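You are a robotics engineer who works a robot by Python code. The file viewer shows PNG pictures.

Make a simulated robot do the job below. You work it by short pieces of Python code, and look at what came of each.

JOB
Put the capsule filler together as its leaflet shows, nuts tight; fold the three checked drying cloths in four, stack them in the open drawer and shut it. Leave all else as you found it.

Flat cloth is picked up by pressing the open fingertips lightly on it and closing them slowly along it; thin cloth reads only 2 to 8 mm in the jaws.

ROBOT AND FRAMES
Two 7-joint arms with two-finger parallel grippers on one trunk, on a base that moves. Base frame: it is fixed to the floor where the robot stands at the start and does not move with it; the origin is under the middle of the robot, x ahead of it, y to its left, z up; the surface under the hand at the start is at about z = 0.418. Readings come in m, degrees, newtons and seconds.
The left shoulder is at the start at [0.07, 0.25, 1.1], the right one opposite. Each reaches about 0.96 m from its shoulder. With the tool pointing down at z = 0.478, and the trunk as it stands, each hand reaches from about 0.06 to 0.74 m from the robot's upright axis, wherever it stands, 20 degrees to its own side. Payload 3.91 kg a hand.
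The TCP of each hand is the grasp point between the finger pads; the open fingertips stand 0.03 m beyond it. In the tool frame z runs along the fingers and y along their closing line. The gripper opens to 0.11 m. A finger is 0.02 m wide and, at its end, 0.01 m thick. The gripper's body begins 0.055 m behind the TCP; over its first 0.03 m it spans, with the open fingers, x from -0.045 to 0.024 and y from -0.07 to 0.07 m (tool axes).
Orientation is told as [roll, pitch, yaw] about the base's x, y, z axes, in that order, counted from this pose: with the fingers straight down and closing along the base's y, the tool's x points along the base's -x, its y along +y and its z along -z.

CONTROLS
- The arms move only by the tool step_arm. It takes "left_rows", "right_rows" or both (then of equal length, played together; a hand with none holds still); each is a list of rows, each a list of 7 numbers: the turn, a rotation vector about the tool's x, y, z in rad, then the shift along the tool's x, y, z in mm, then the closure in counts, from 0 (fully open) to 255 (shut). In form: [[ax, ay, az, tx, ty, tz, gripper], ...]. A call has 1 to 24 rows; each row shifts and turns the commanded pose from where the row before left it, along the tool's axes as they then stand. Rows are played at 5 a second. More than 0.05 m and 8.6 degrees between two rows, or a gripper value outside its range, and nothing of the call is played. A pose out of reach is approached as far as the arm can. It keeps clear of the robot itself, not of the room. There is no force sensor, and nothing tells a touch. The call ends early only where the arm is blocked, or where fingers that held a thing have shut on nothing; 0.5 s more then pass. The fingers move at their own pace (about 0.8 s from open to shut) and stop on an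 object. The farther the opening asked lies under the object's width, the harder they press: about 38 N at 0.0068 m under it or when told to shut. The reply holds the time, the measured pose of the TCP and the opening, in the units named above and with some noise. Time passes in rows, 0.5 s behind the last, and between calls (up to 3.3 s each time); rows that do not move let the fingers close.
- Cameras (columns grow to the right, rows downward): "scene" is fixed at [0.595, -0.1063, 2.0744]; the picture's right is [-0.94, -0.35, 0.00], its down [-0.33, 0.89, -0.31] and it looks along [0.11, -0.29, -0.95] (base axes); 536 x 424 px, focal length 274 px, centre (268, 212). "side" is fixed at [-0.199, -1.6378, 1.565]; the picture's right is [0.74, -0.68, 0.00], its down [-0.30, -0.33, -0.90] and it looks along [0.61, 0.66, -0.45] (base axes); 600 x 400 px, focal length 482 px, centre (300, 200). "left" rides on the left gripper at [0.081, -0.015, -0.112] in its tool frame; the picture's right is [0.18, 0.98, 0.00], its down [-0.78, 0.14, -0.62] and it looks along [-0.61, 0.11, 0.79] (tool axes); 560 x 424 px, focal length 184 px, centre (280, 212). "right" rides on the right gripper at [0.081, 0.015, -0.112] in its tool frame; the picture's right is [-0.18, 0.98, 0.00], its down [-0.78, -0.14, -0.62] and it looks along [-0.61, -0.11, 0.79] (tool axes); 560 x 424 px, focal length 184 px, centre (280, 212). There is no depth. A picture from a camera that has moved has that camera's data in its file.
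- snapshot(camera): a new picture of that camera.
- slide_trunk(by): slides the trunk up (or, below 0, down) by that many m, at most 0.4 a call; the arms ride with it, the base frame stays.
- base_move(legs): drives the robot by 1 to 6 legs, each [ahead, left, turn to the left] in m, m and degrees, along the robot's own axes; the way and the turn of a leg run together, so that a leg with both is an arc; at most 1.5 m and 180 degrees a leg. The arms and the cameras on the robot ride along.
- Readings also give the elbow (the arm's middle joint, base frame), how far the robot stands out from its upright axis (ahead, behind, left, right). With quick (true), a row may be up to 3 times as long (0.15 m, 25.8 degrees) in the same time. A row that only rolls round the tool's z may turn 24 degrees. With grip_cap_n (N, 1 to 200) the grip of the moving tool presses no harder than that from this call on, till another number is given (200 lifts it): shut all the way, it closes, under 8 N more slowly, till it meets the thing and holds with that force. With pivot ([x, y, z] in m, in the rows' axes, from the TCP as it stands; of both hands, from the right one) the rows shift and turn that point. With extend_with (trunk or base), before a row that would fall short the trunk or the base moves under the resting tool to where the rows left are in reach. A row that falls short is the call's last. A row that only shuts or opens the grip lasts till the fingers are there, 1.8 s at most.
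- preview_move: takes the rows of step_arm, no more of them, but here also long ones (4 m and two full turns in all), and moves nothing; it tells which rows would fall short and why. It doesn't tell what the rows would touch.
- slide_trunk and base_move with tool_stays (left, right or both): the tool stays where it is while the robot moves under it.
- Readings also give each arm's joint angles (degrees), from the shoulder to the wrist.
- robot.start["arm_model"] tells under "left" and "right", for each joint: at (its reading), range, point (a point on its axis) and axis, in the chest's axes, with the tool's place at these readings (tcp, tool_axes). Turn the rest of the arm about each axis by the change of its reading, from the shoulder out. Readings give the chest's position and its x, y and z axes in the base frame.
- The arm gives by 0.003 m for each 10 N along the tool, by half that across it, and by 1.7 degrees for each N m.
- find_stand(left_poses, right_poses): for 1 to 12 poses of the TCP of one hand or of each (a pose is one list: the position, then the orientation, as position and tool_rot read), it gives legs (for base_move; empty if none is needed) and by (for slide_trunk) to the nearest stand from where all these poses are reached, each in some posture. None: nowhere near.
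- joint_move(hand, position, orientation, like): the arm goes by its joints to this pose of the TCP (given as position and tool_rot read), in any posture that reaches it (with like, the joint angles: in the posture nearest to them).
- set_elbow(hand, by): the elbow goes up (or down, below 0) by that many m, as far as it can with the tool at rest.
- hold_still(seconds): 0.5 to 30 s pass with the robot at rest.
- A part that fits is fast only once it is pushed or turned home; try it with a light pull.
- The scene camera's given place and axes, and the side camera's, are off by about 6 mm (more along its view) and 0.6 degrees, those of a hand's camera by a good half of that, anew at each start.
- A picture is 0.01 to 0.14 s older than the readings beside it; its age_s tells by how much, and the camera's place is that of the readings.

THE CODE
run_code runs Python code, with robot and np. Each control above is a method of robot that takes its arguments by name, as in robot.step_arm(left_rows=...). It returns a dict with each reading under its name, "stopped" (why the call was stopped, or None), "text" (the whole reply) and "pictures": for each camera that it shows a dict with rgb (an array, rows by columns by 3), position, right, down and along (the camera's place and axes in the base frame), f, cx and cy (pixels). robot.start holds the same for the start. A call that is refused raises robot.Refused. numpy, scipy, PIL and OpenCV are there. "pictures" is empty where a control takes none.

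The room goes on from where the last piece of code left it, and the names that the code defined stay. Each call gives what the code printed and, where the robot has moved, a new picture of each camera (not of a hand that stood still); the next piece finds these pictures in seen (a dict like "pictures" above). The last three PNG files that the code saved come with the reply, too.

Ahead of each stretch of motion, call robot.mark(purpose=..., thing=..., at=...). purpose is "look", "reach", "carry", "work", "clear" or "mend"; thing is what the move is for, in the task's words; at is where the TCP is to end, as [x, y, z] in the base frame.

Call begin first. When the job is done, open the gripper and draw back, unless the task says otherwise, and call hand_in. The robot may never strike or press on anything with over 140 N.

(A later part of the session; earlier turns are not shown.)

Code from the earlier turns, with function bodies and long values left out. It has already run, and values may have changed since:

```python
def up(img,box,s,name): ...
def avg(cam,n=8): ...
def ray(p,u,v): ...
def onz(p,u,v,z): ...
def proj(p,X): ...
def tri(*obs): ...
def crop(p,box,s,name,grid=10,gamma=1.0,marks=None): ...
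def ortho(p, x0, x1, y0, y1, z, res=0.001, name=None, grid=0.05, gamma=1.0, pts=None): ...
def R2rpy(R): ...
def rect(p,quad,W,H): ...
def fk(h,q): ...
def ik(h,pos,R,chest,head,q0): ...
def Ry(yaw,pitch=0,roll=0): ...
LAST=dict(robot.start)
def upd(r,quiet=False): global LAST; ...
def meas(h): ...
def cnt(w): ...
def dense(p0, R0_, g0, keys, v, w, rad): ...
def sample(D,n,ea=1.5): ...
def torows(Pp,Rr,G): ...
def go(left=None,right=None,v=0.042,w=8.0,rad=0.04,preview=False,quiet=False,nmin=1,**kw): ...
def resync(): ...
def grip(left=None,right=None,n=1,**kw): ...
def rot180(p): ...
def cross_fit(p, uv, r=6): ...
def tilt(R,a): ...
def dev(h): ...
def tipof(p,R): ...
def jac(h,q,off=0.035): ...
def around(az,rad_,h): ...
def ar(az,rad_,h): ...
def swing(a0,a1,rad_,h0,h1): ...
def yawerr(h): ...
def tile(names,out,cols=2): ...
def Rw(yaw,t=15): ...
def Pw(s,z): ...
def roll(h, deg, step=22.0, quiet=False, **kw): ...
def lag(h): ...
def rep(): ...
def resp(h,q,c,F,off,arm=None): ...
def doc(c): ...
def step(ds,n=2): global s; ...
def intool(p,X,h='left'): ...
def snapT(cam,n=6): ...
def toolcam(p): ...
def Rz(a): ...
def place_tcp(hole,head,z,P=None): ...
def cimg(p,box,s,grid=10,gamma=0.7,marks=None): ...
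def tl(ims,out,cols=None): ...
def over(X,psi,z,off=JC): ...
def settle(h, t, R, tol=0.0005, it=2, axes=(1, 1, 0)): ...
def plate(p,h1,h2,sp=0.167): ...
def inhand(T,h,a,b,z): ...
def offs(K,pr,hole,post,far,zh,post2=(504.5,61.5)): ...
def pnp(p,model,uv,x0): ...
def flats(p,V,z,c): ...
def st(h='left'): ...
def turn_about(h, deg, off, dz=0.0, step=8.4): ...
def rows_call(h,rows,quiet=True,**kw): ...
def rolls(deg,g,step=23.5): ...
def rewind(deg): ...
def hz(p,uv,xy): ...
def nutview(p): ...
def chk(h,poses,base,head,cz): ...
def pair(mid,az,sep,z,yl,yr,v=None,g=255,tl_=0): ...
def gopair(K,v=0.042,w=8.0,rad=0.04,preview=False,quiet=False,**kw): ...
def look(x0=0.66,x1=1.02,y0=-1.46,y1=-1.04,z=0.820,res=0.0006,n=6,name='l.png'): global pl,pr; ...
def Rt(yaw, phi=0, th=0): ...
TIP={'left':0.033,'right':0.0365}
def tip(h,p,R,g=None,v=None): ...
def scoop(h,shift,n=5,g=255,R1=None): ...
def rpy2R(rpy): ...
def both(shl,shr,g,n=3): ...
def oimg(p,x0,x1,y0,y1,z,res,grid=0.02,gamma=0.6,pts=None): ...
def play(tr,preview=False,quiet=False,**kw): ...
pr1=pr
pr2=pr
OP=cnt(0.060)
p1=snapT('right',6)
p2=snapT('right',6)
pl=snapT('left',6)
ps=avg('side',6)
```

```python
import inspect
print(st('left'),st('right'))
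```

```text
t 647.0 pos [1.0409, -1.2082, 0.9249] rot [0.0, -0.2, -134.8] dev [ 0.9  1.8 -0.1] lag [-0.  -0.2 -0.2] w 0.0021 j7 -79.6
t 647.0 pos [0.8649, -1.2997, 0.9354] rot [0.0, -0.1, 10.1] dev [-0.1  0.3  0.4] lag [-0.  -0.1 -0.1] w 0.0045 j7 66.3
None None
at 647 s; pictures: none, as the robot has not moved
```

```python
pl=snapT('left',6); pr=snapT('right',6); ps=avg('scene',6); pd=avg('side',6)
tl([cimg(pl,(80,60,480,424),2.0,grid=20),cimg(pr,(80,60,480,424),2.0,grid=20)],'a.png')
c=proj(ps,np.array([0.93,-1.25,0.85])); print(c)
c2=proj(pd,np.array([0.93,-1.25,0.87])); print(c2)
c=np.round(c).astype(int).ravel(); c2=np.round(c2).astype(int).ravel()
tl([cimg(ps,(c[0]-60,c[1]-50,c[0]+60,c[1]+50),6.5),cimg(pd,(c2[0]-90,c2[1]-75,c2[0]+90,c2[1]+75),4.4)],'b.png')
```

```text
[282.7365  77.0745]
[518.8888 259.2659]
at 647 s; pictures: a.png, b.png
```

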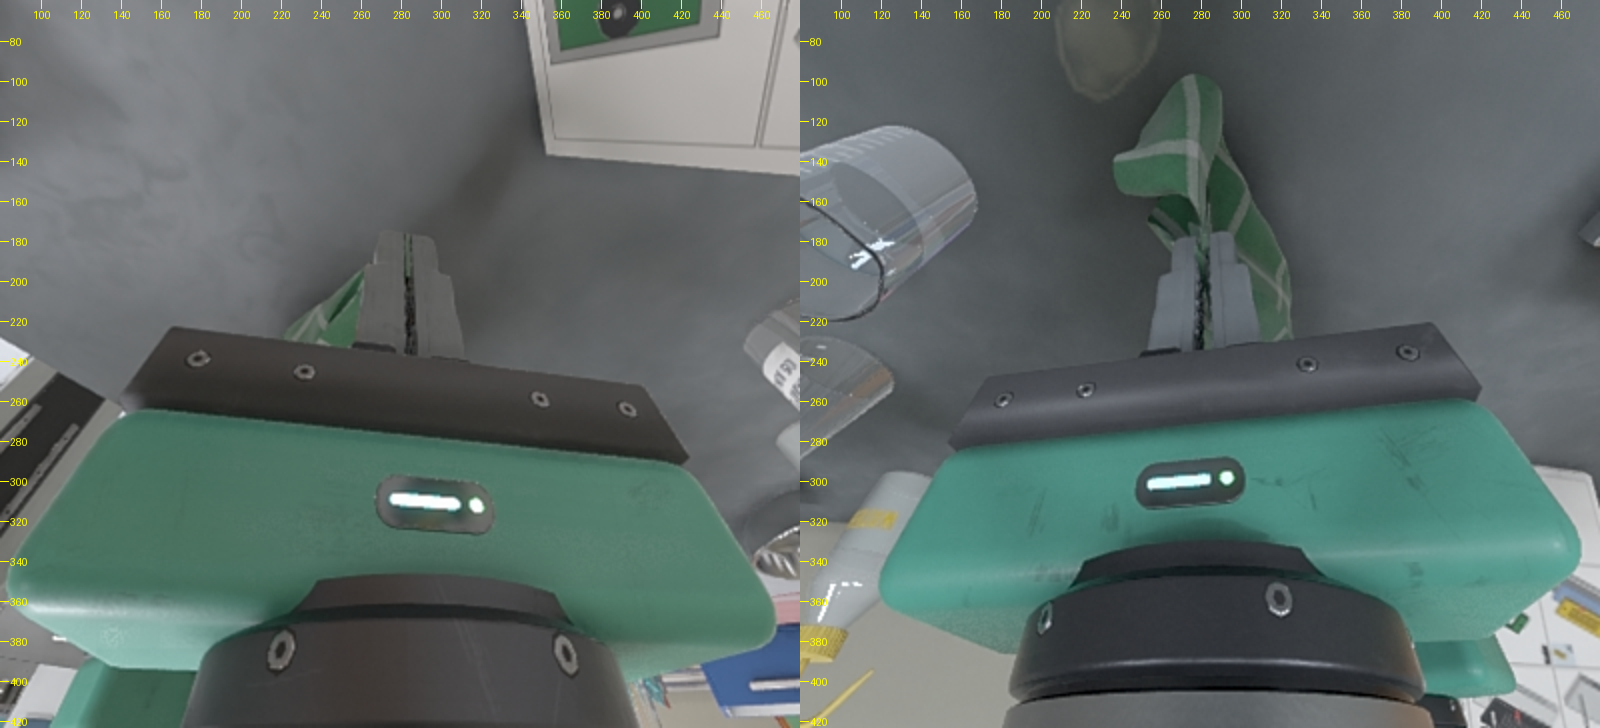

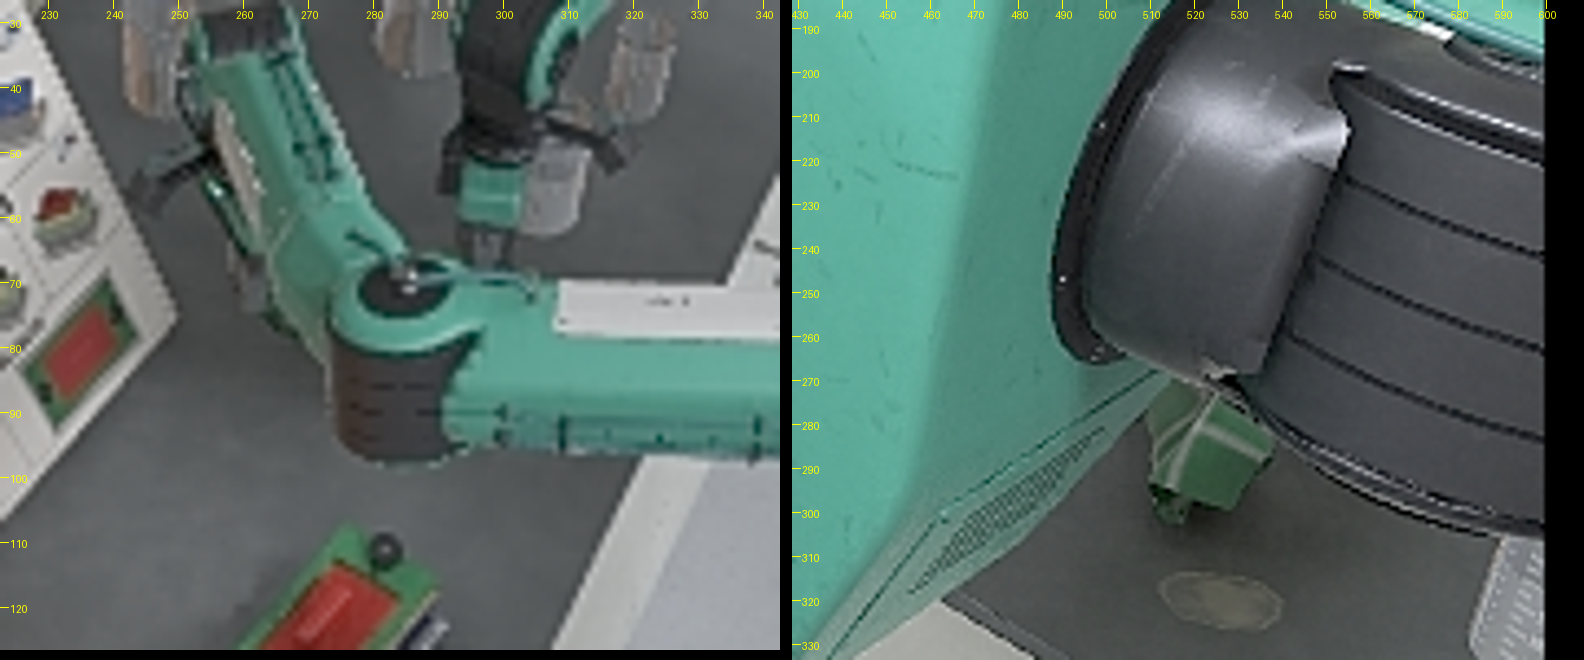

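```python
print({k:LAST[k] for k in LAST if 'joint' in k or 'elbow' in k or 'chest' in k})
Rr=Rt(55,0,-80); print(Rr.round(2))
KR=[((0.845,-1.325,0.975),Rt(18,0,-10),cnt(0.05),None),((0.815,-1.35,1.04),Rt(40,0,-50),cnt(0.05),None),((0.835,-1.335,1.04),Rr,cnt(0.05),None)]
KL=[((1.03,-1.2,0.98),Ry(-135),255,None),((0.96,-1.175,1.17),Ry(-128),255,None),((0.95,-1.17,1.28),Ry(-125),255,None)]
go(left=KL,right=KR,preview=True)
```

```text
{'left_joint angles': [82.7, 18.9, -98.1, 69.5, 87.1, -77.5, -79.6], 'left_elbow': [0.8139, -0.922, 1.1981], 'right_joint angles': [76.3, 20.8, -91.7, 100.3, 75.9, -85.9, 66.3], 'right_elbow': [0.754, -1.6531, 1.159], "right joints allow a turn about the tool's z of": [110.0, -240.0], 'chest position': [0.3454, -1.2523, 1.2496], 'chest axes': [[0.9978, -0.066, -0.0047], [0.066, 0.9978, -0.0001], [0.0047, -0.0002, 1.0]]}
[[-0.1  -0.82  0.56]
 [-0.14  0.57  0.81]
 [-0.98  0.   -0.17]]
13 rows: every row is in reach
at 647 s; pictures: scene, side
```

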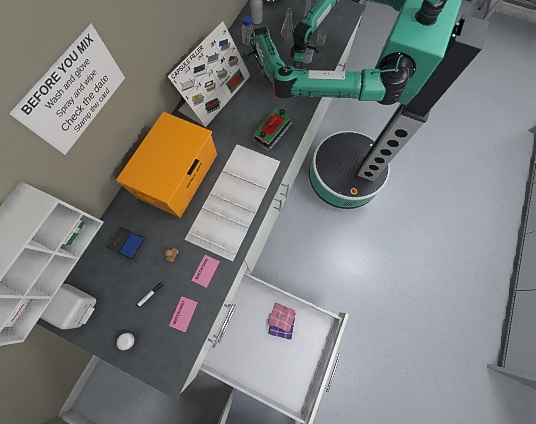

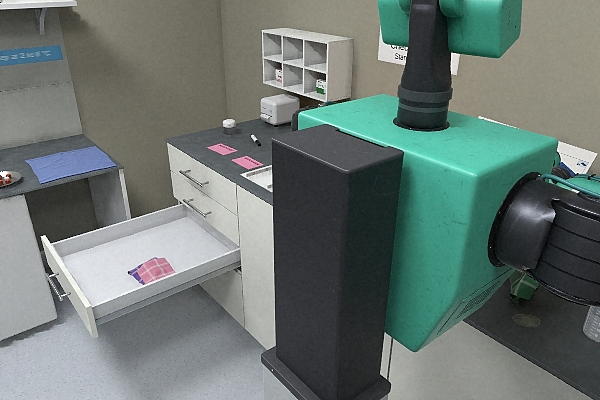

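```python
robot.mark(purpose='mend',thing='green drying cloth',at=[0.835,-1.335,1.04])
grip(right=cnt(0.05))
r=go(left=KL,right=KR,v=0.036,quiet=True)
st('left'); st('right'); print(LAST['right_elbow'],LAST['left_elbow'],LAST['right_joint angles'],LAST['left_joint angles'])
pl=snapT('left',6); pr=snapT('right',6); pd=avg('side',6)
tl([cimg(pl,(130,60,430,330),2.7,grid=20),cimg(pr,(130,0,430,270),2.7,grid=20)],'a.png')
cimg(pd,(430,150,600,340),4.4).save('b.png')
```

```text
t 648.2 stopped None
  left [1.0408, -1.2083, 0.9249] [0.0, -0.2, -134.8] 0.0021 [82.7, 18.9, -98.1, 69.5, 87.1, -77.5, -79.6]
  right [0.8649, -1.3003, 0.9355] [0.0, 0.1, 10.1] 0.0501 [76.3, 20.8, -91.7, 100.3, 76.0, -86.0, 66.3]
t 651.4 pos [0.9515, -1.169, 1.2809] rot [-0.1, -0.2, -124.8] dev [1.5 1.  0.9] lag [ 0.1 -0.2 -0.2] w 0.0021 j7 -60.5
t 651.4 pos [0.8352, -1.3352, 1.0403] rot [0.1, -80.1, 55.1] dev [ 0.2 -0.2  0.3] lag [-0.2  -0.1  -0.02] w 0.0501 j7 58.8
[0.5749, -1.8271, 1.0941] [0.7741, -0.8541, 1.3759] [51.3, 53.1, -77.8, 127.8, 2.7, -16.0, 58.8] [110.2, 28.8, -86.1, 86.5, 107.3, -104.2, -60.5]
at 654 s; pictures: scene, right, left, side, a.png, b.png
```

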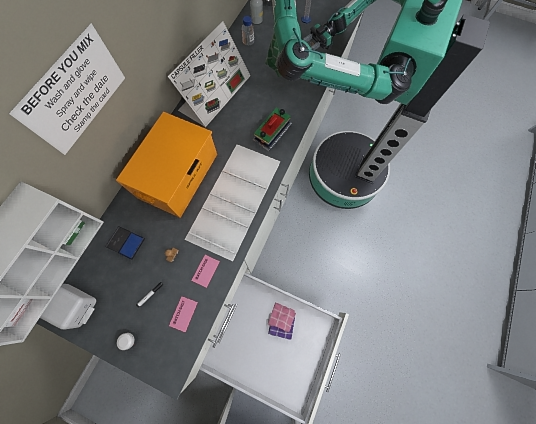

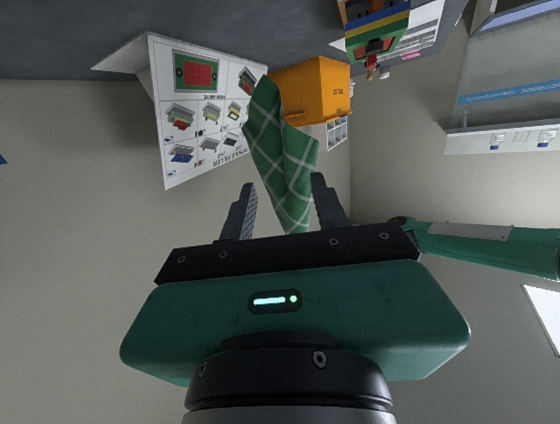

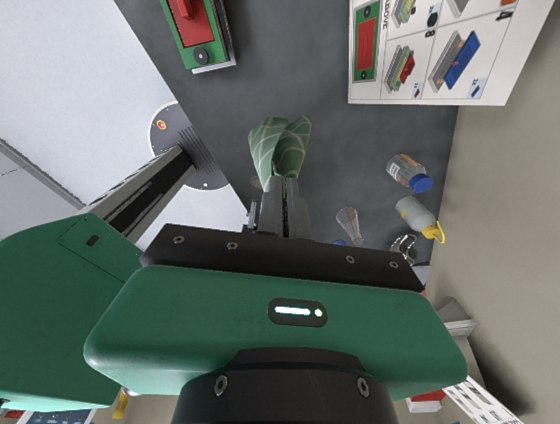

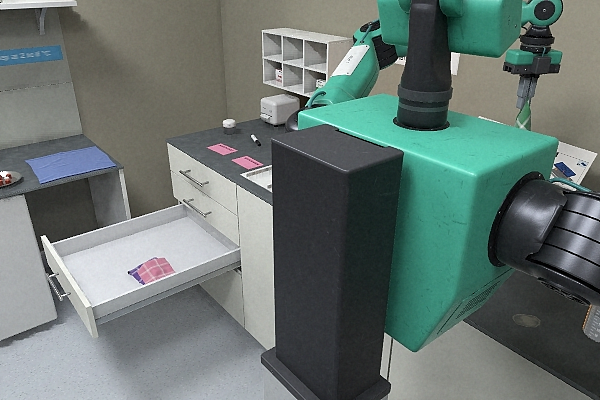

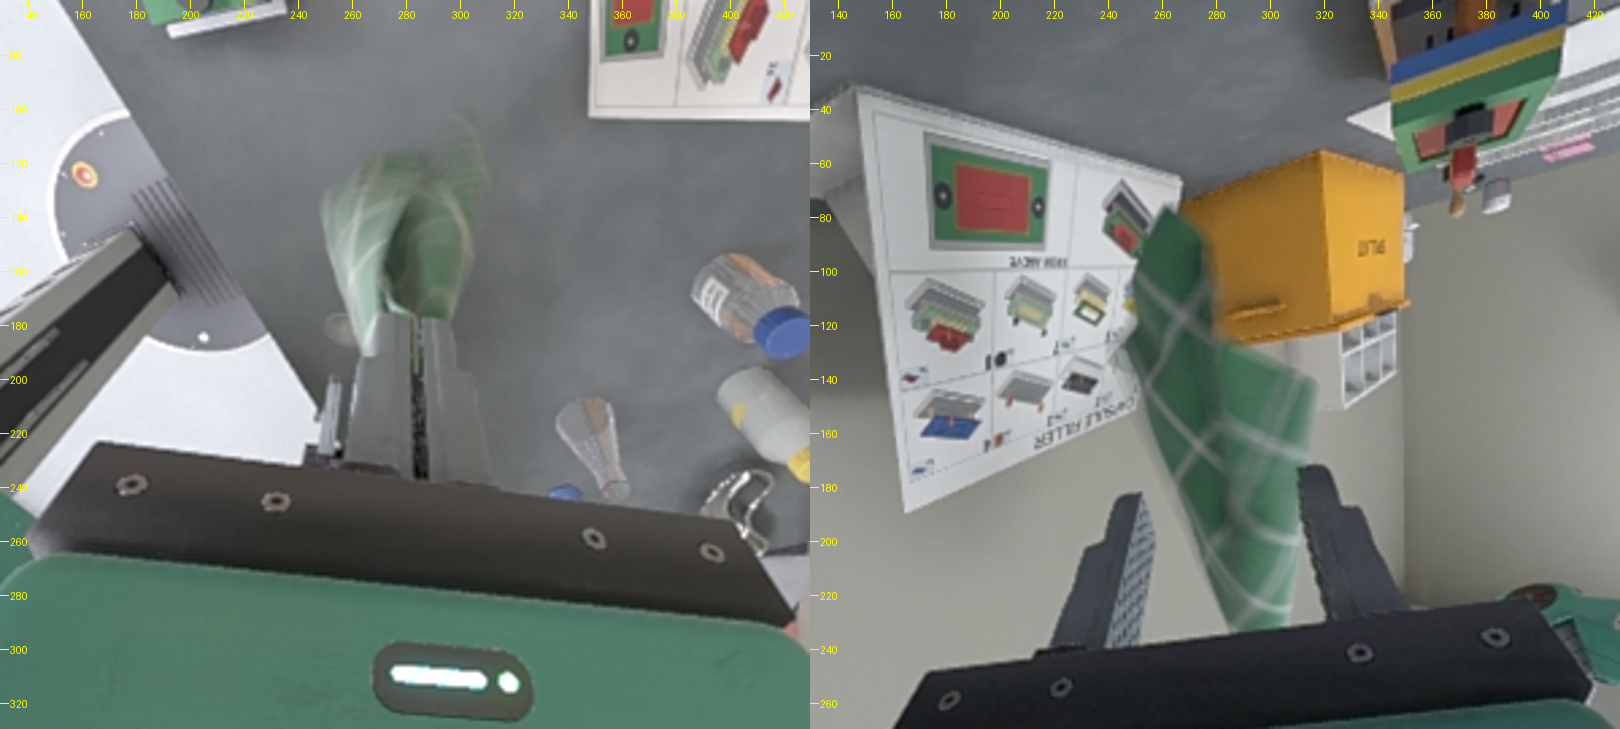

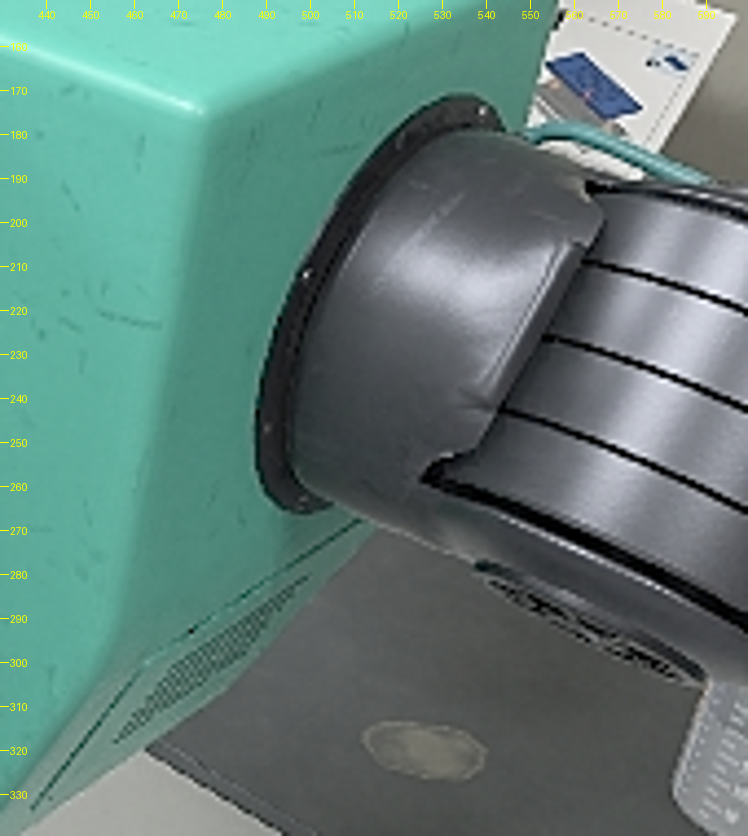

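```python
pl=snapT('left',6); pr=snapT('right',6); pd=avg('side',6)
tl([cimg(pl,(220,80,350,220),6,grid=10),cimg(pr,(210,50,360,250),4.2,grid=10)],'a.png')
cimg(pd,(480,60,580,160),7).save('b.png')
```

```text
at 655 s; pictures: a.png, b.png
```

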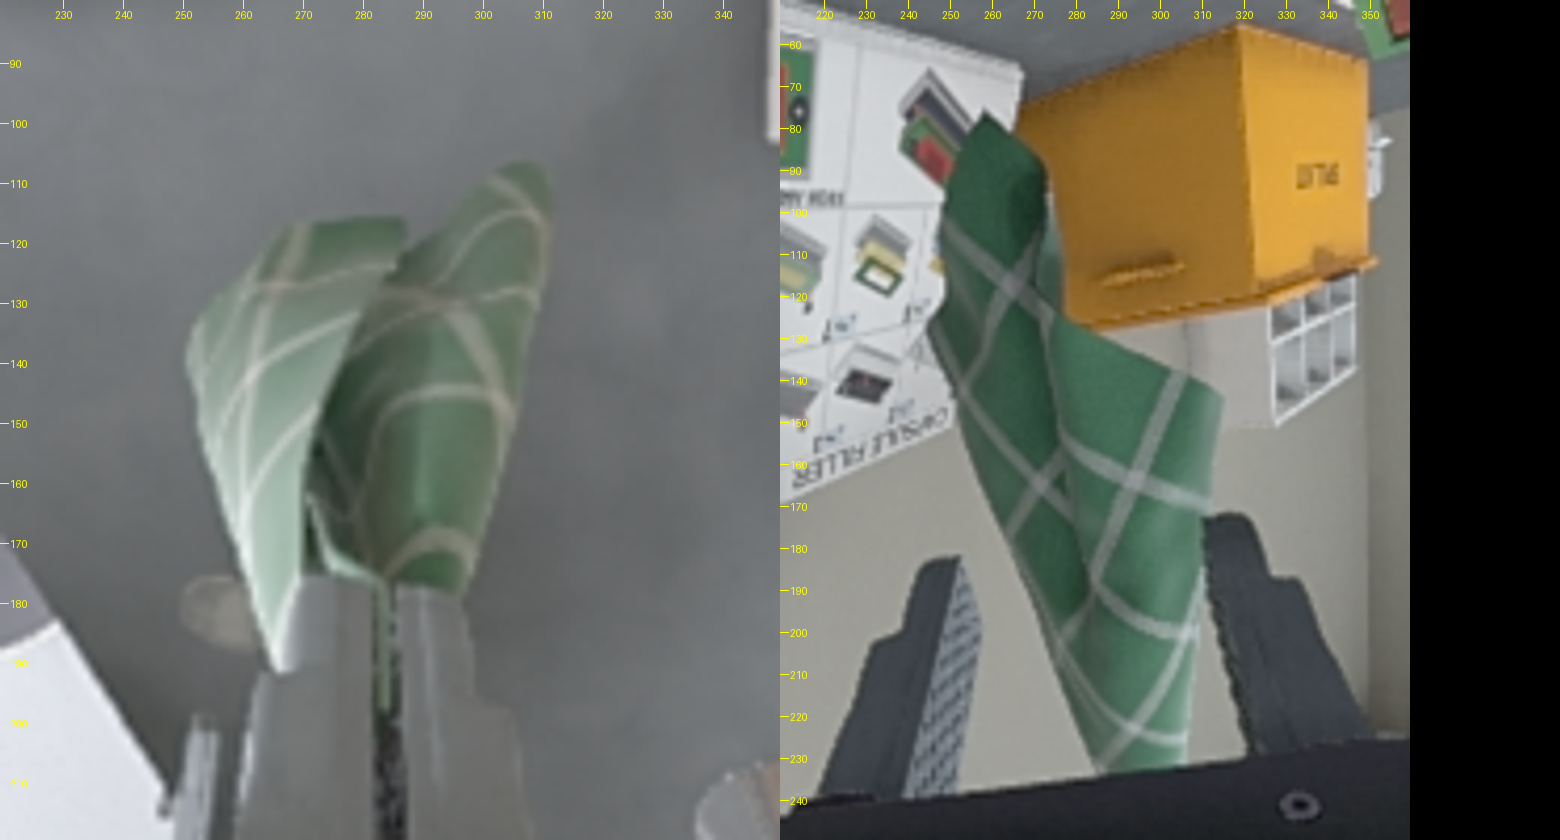

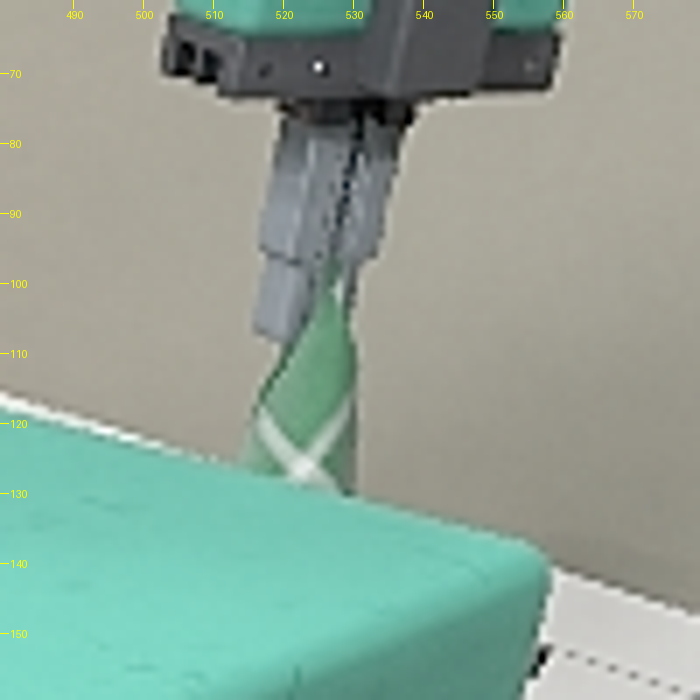

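```python
upd(robot.hold_still(seconds=4))
pl=snapT('left',4); pr=snapT('right',4)
tl([cimg(pl,(220,80,350,220),6,grid=10),cimg(pr,(210,50,360,250),4.2,grid=10)],'a.png')
```

```text
t 658.7 stopped None
  left [0.9515, -1.1691, 1.2806] [-0.1, -0.2, -124.8] 0.0021 [110.1, 28.8, -86.1, 86.6, 107.2, -104.1, -60.5]
  right [0.8348, -1.3356, 1.0399] [0.1, -80.0, 55.1] 0.0501 [51.2, 53.1, -77.7, 127.8, 2.6, -16.0, 58.8]
at 659 s; pictures: scene, side, a.png
```

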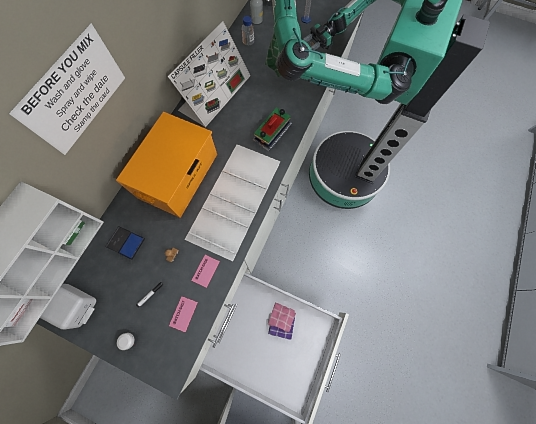

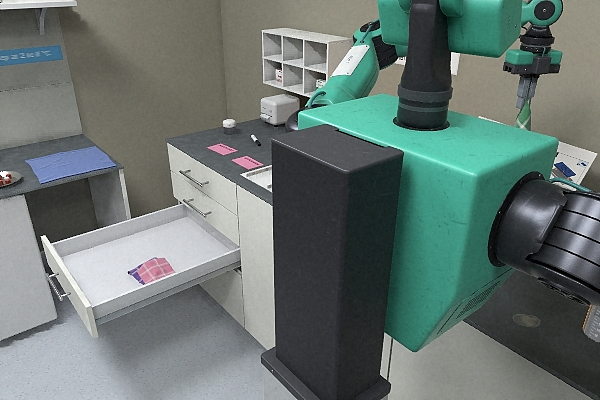

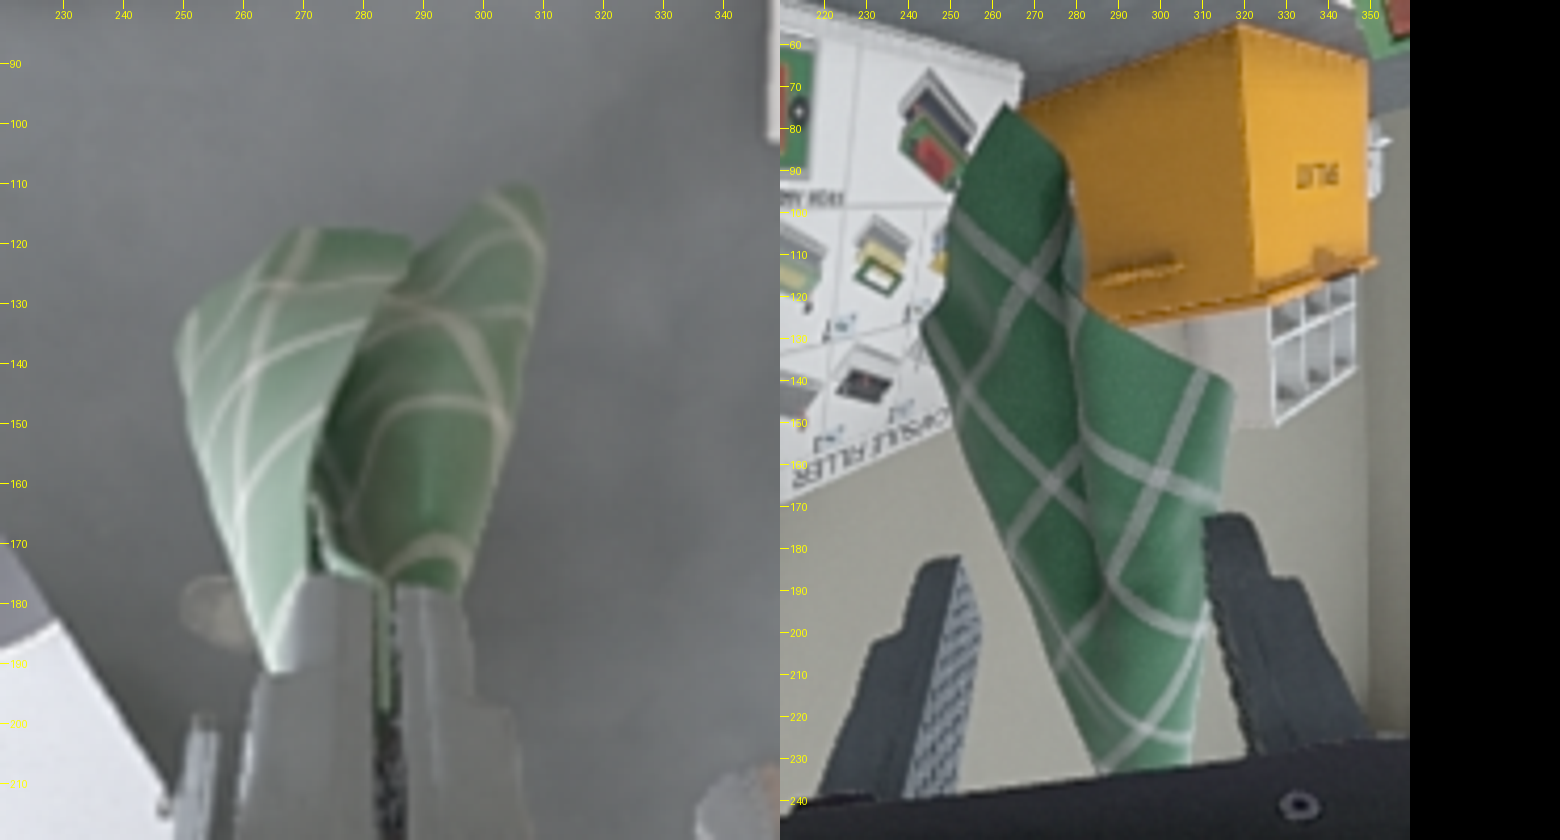

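```python
for nm,a,b in [('corner',(288.5,119),(317.5,142)),('s1 lower edge',(271.5,117.5),(310,137)),('s1 AB edge',(285,126),(314,168)),('cross1',(263,127),(299.5,161.5)),('cross2',(261,141),(288,190)),('s2 AB',(280,133.5),(310,200)),('C',(306,110),(263,74))]:
    print(nm,tri((pl,*a),(pr,*b)))
for z in (1.0,1.02,1.04): print(z,onz(pl,288.5,119,z),onz(pl,271.5,117.5,z),onz(pl,249,135,z))
tl([cimg(pl,(240,100,320,200),9,grid=5),cimg(pr,(260,110,340,210),9,grid=5)],'a.png')
```

```text
corner (array([ 0.937 , -1.1484,  1.0317]), [0.0366, 0.0366])
s1 lower edge (array([ 0.9277, -1.1454,  1.0194]), [0.0154, 0.0154])
s1 AB edge (array([ 0.9378, -1.15  ,  1.0746]), [0.0283, 0.0283])
cross1 (array([ 0.9275, -1.1552,  1.0558]), [0.0019, 0.0019])
cross2 (array([ 0.9338, -1.1716,  1.1012]), [0.015, 0.015])
s2 AB (array([ 0.943 , -1.1461,  1.1398]), [0.0173, 0.0173])
C (array([ 0.9901, -1.1727,  0.9228]), [0.0221, 0.0221])
1.0 [ 0.9679 -1.172   1.    ] [ 0.9389 -1.1559  1.    ] [ 0.8826 -1.1658  1.    ]
1.02 [ 0.9688 -1.168   1.02  ] [ 0.9413 -1.1527  1.02  ] [ 0.8879 -1.1622  1.02  ]
1.04 [ 0.9697 -1.164   1.04  ] [ 0.9438 -1.1495  1.04  ] [ 0.8932 -1.1585  1.04  ]
at 659 s; pictures: a.png
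```

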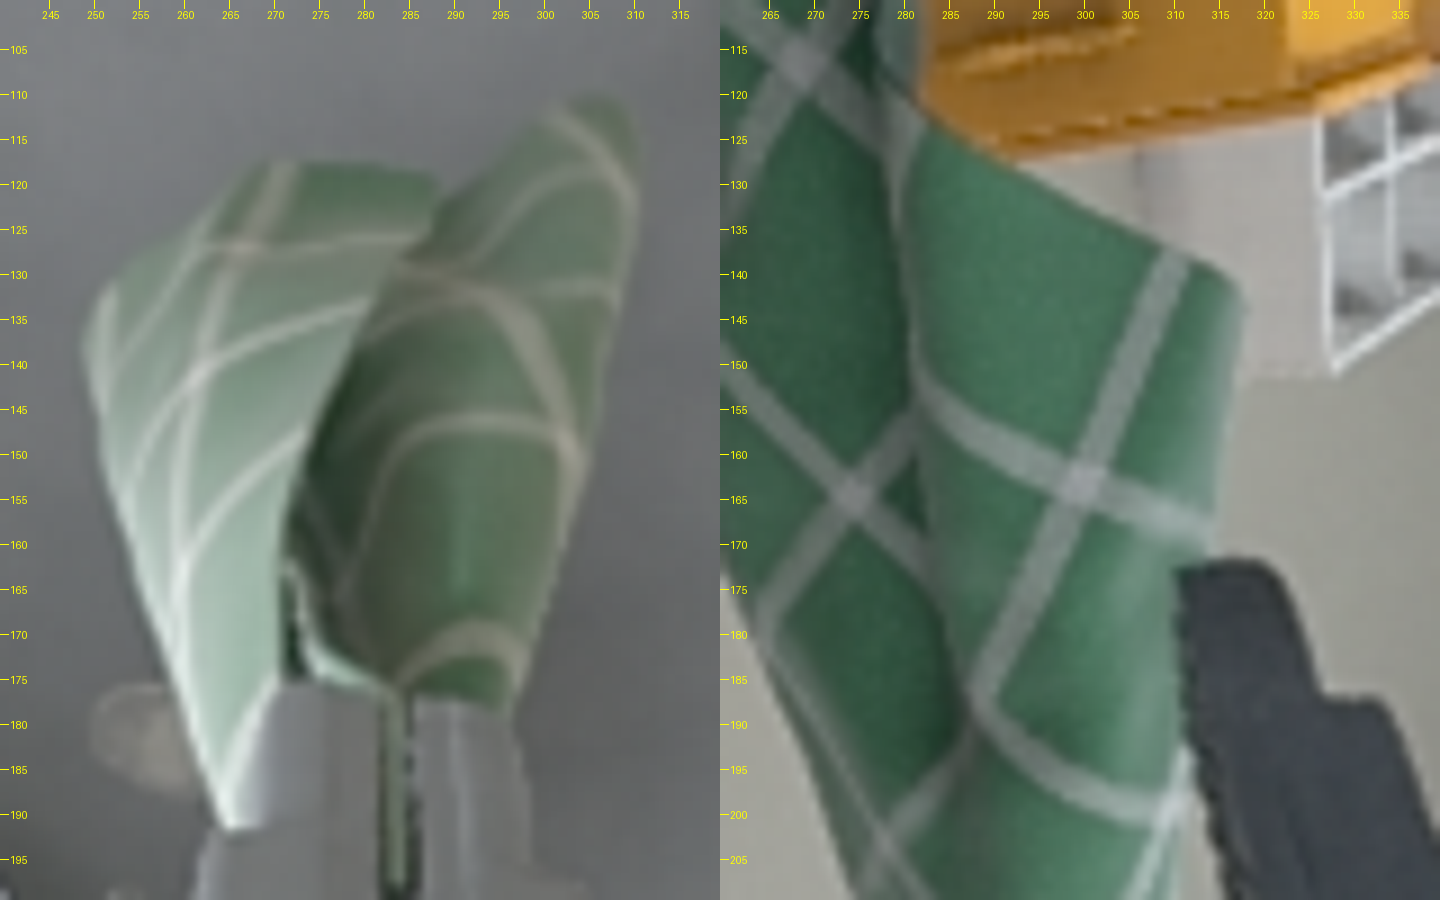

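```python
pr=snapT('right',8)
a=cimg(pr,(230,65,330,240),6,grid=10,gamma=0.5).rotate(180)
pd=avg('side',8)
b=cimg(pd,(505,85,545,135),21,grid=5,gamma=0.9)
tl([a,b],'a.png')
for nm,uv in [('C',(263,74)),('f1',(278,88)),('f2',(250,97)),('f3',(243,125)),('v',(277,118)),('f4',(317,142))]:
    o,d=ray(pr,*uv); print(nm,[ (o+d*t).round(3).tolist() for t in (0.26,0.30,0.34)])
for uv in [(306,110),(310,120),(290,121),(288.5,119),(249,135)]:
    print(uv,[onz(pl,*uv,z).round(3).tolist() for z in (0.92,0.96,1.0,1.03)])
```

```text
C [[0.914, -1.231, 0.935], [0.939, -1.201, 0.929], [0.964, -1.17, 0.922]]
f1 [[0.904, -1.221, 0.951], [0.927, -1.189, 0.947], [0.951, -1.157, 0.942]]
f2 [[0.931, -1.243, 0.954], [0.958, -1.214, 0.95], [0.986, -1.185, 0.946]]
f3 [[0.943, -1.253, 0.982], [0.972, -1.226, 0.982], [1.001, -1.199, 0.983]]
v [[0.91, -1.224, 0.982], [0.935, -1.192, 0.982], [0.959, -1.16, 0.982]]
f4 [[0.87, -1.201, 1.018], [0.888, -1.166, 1.024], [0.906, -1.131, 1.03]]
(306, 110) [[1.008, -1.187, 0.92], [1.006, -1.179, 0.96], [1.004, -1.171, 1.0], [1.003, -1.166, 1.03]]
(310, 120) [[1.009, -1.211, 0.92], [1.007, -1.201, 0.96], [1.005, -1.191, 1.0], [1.004, -1.184, 1.03]]
(290, 121) [[0.966, -1.193, 0.92], [0.967, -1.185, 0.96], [0.969, -1.176, 1.0], [0.97, -1.17, 1.03]]
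(288.5, 119) [[0.964, -1.188, 0.92], [0.966, -1.18, 0.96], [0.968, -1.172, 1.0], [0.969, -1.166, 1.03]]
(249, 135) [[0.861, -1.181, 0.92], [0.872, -1.173, 0.96], [0.883, -1.166, 1.0], [0.891, -1.16, 1.03]]
at 659 s; pictures: a.png
```

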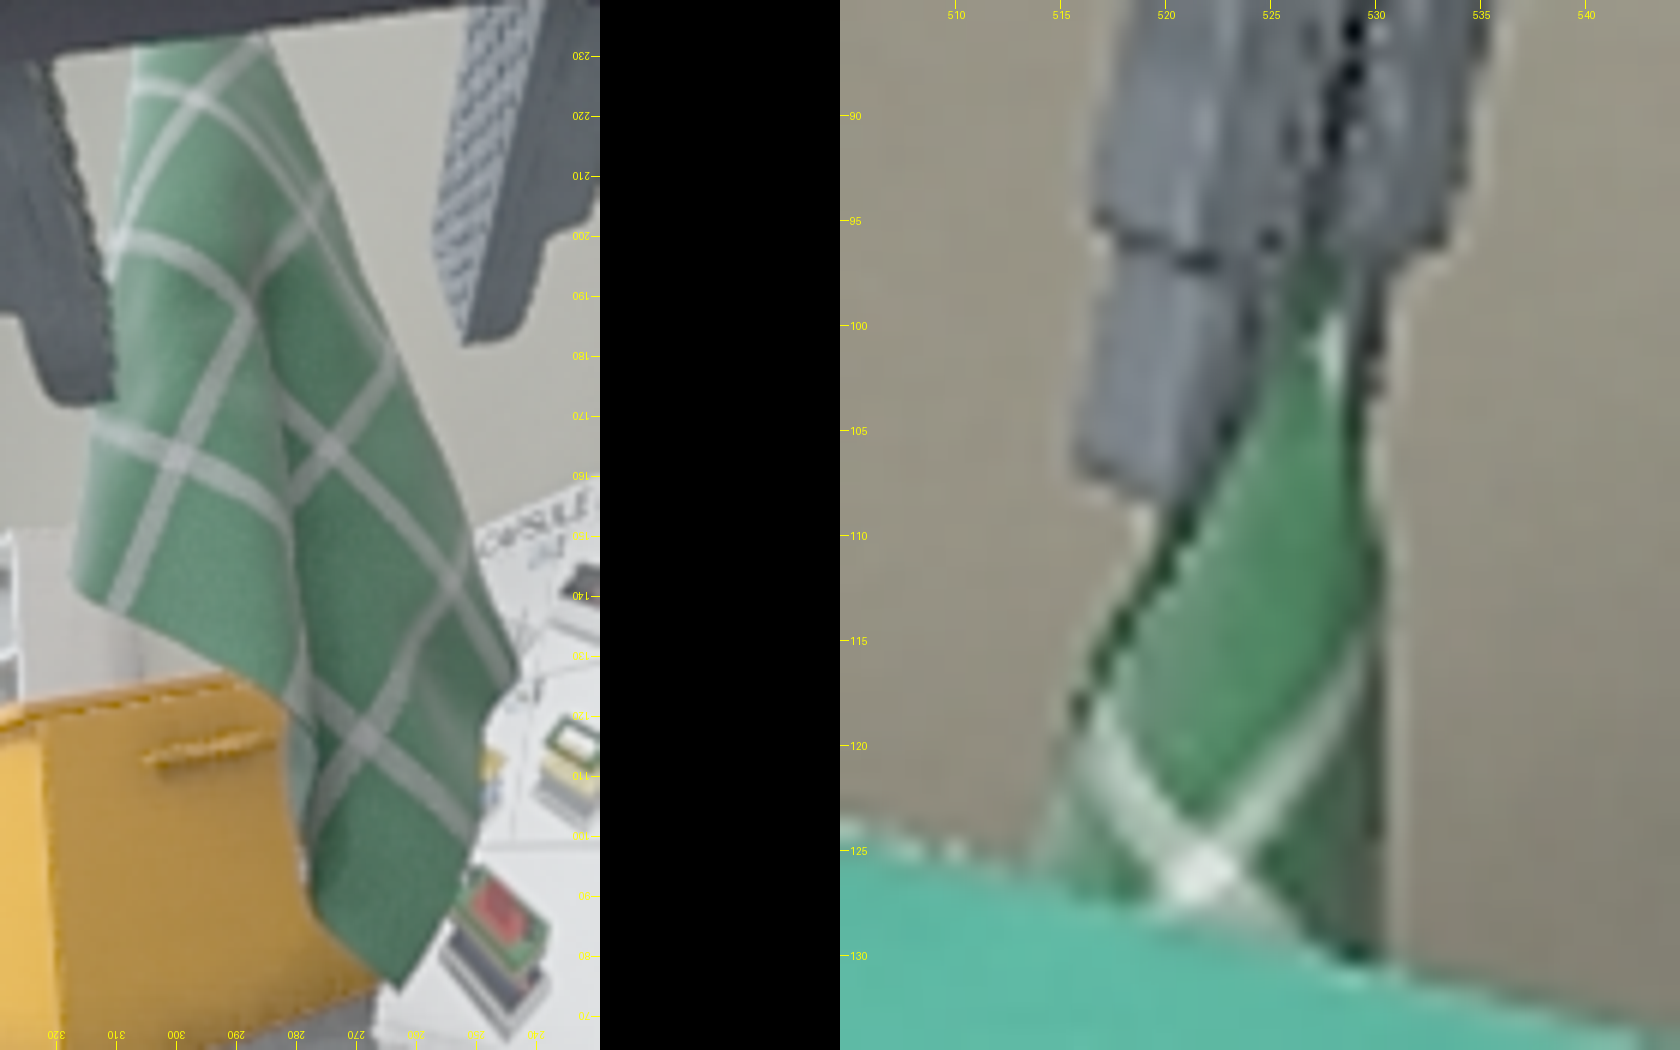

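```python
robot.mark(purpose='mend',thing='green drying cloth',at=[0.95,-1.17,1.28])
K=[((0.95,-1.17,1.28),Ry(-192),255,None),((0.95,-1.17,1.28),Ry(-258),255,None)]
go(left=K,preview=True)
r=go(left=K,w=7.0,quiet=True)
upd(robot.hold_still(seconds=3))
pl=snapT('left',4); pr=snapT('right',4)
tl([cimg(pl,(220,80,350,220),6,grid=10),cimg(pr,(220,55,350,240),5,grid=10,gamma=0.5)],'a.png')
```

```text
19 rows: left hand would fall short: row 17, 18 (row 17: joint 6, 7 at its end (1 is at the shoulder); short by 0.001 m and 7.0 degrees; another posture of the arm reaches the last pose; with extend_with the robot looks for a place from which the rows are in reach)
t 666.4 stopped None
  left [0.9511, -1.1695, 1.2801] [0.3, -0.1, 121.1] 0.0021 [98.5, 26.6, -68.9, 86.7, 97.0, -115.0, -172.0]
  right [0.8349, -1.3357, 1.0401] [0.1, -80.0, 55.1] 0.0501 [50.9, 53.1, -77.6, 127.7, 2.4, -15.9, 58.8]
at 666 s; pictures: scene, left, side, a.png
```

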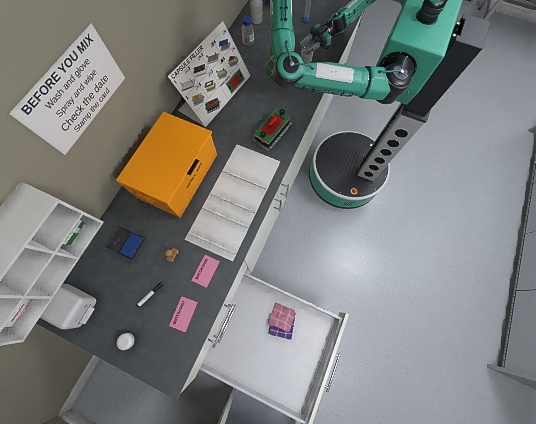

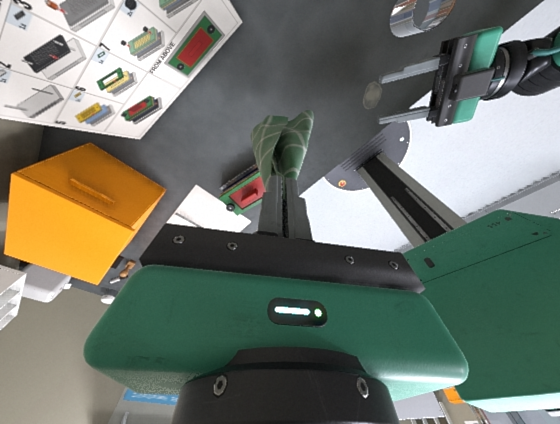

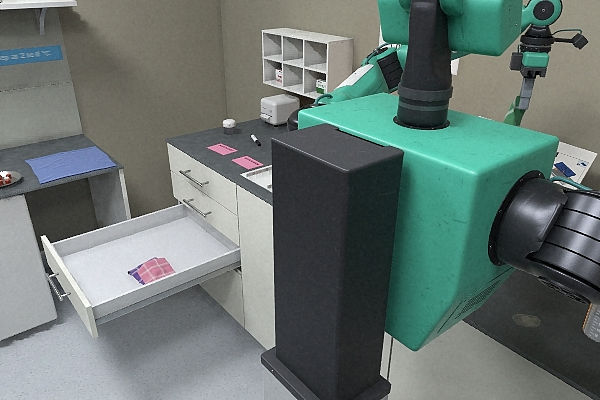

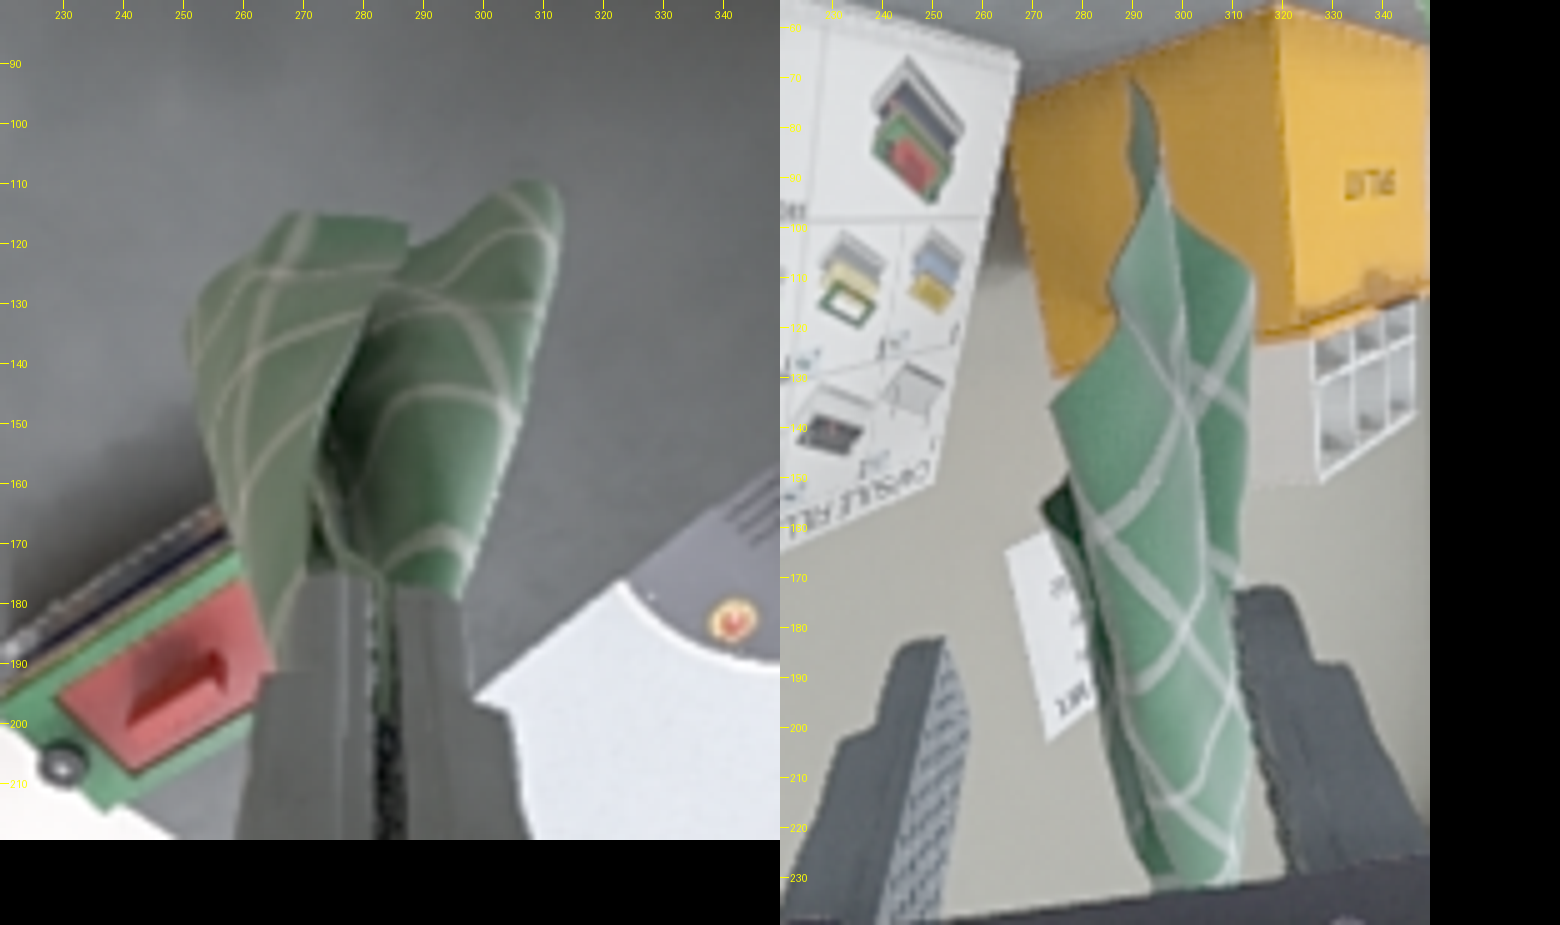

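```python
resync(); st('left')
pl=snapT('left',3); pr=snapT('right',3)
for nm,a,b in [('D',(287.5,116.5),(271.5,156)),('Blobe low',(309,110),(273.5,136)),('s on E1',(285,124),(280,175)),('s2 on E1',(281,131.5),(284,200))]:
    print(nm,tri((pl,*a),(pr,*b)))
for uv in [(287.5,116.5),(278,115),(270,115),(251,133),(290,120),(297,116),(309,110),(313,117)]:
    print(uv,[onz(pl,*uv,z).round(3).tolist() for z in (0.98,1.01,1.04)])
tl([oimg(pl,0.86,1.05,-1.27,-1.08,1.02,0.00022,grid=0.02),cimg(pr,(255,120,315,215),9,grid=5,gamma=0.45)],'a.png')
```

```text
t 666.4 pos [0.9511, -1.1695, 1.2801] rot [0.3, -0.1, 121.1] dev [0. 0. 0.] lag [0. 0. 0.] w 0.0021 j7 -172.0
D (array([ 0.9533, -1.1934,  1.0358]), [0.0036, 0.0036])
Blobe low (array([ 0.9223, -1.2222,  1.0023]), [0.0001, 0.0001])
s on E1 (array([ 0.9527, -1.1851,  1.0711]), [0.0013, 0.0013])
s2 on E1 (array([ 0.9584, -1.1811,  1.1224]), [0.0004, 0.0004])
(287.5, 116.5) [[0.942, -1.185, 0.98], [0.946, -1.188, 1.01], [0.951, -1.192, 1.04]]
(278, 115) [[0.958, -1.174, 0.98], [0.962, -1.178, 1.01], [0.965, -1.182, 1.04]]
(270, 115) [[0.97, -1.164, 0.98], [0.973, -1.168, 1.01], [0.975, -1.173, 1.04]]
(251, 133) [[0.979, -1.11, 0.98], [0.981, -1.119, 1.01], [0.983, -1.128, 1.04]]
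(290, 120) [[0.933, -1.183, 0.98], [0.939, -1.187, 1.01], [0.944, -1.19, 1.04]]
(297, 116) [[0.928, -1.198, 0.98], [0.934, -1.201, 1.01], [0.939, -1.203, 1.04]]
(309, 110) [[0.917, -1.222, 0.98], [0.924, -1.222, 1.01], [0.93, -1.223, 1.04]]
(313, 117) [[0.902, -1.218, 0.98], [0.91, -1.219, 1.01], [0.917, -1.22, 1.04]]
at 666 s; pictures: a.png
```

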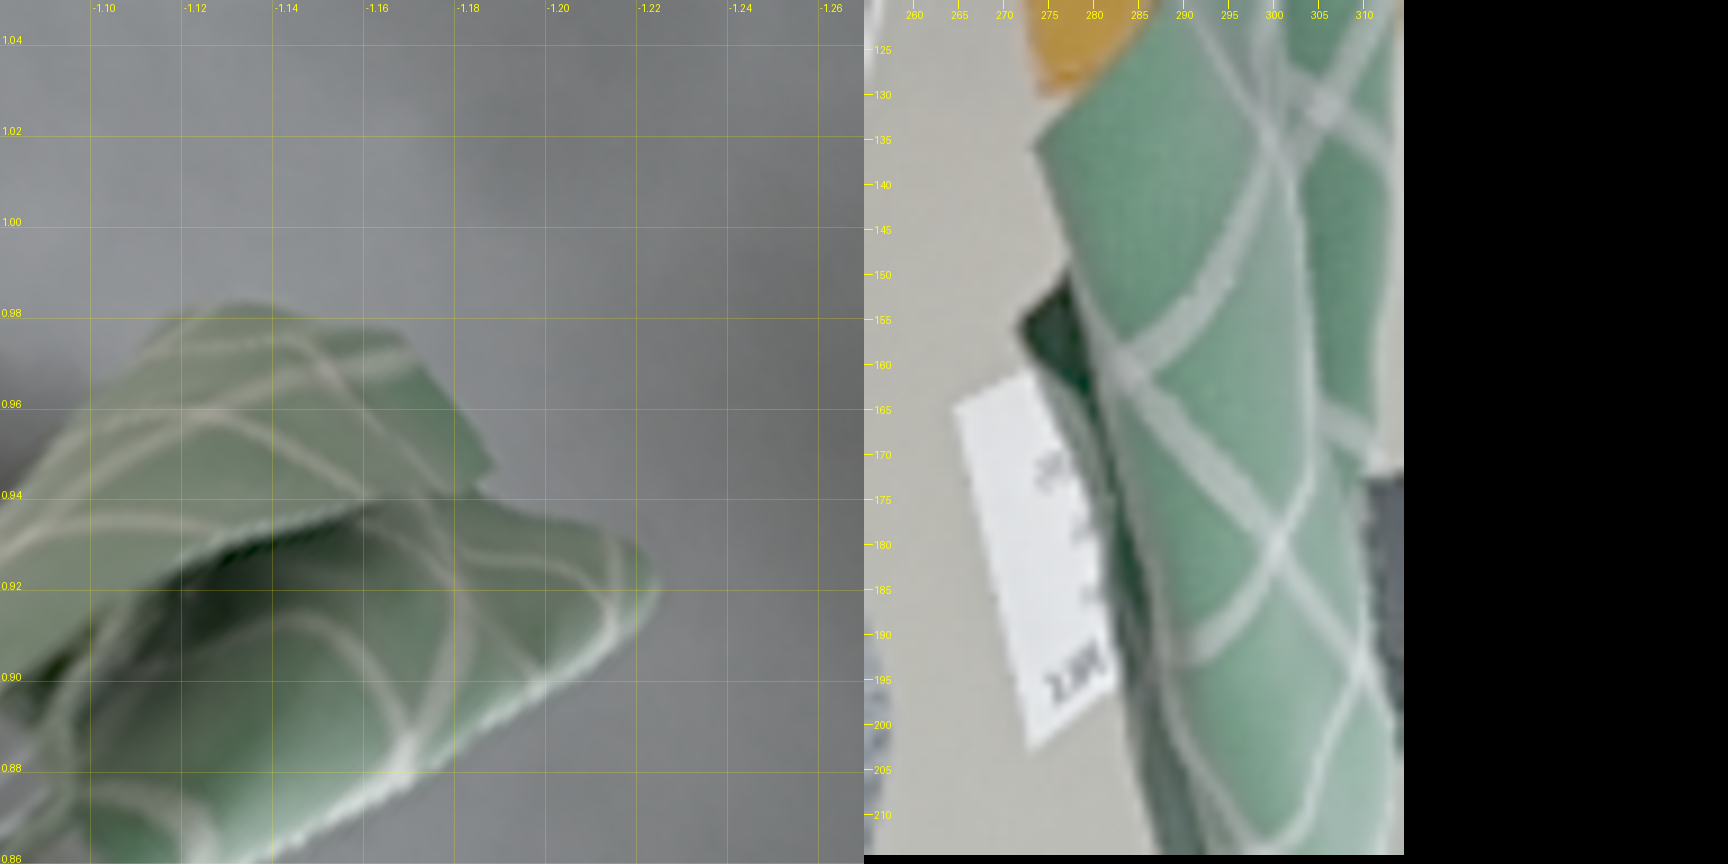

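```python
Rg=Rt(80,0,-80); fw=Rg[:,2]; lat=Rg[:,1]; print(fw,lat)
E=np.array([0.953,-1.190,1.050])
cen=E-lat*0.0165
robot.mark(purpose='reach',thing='green drying cloth',at=(cen+fw*(0.022-TIP['right'])).round(3).tolist())
K=[tip('right',(0.93,-1.295,1.05),Rt(72,0,-80),cnt(0.045)),tip('right',cen-fw*0.055,Rg,cnt(0.045))]
go(right=K,preview=True,rad=0.03)
```

```text
[ 0.171   0.9698 -0.1736] [-0.9848  0.1736  0.    ]
5 rows: every row is in reach
at 666 s; pictures: scene, side
```

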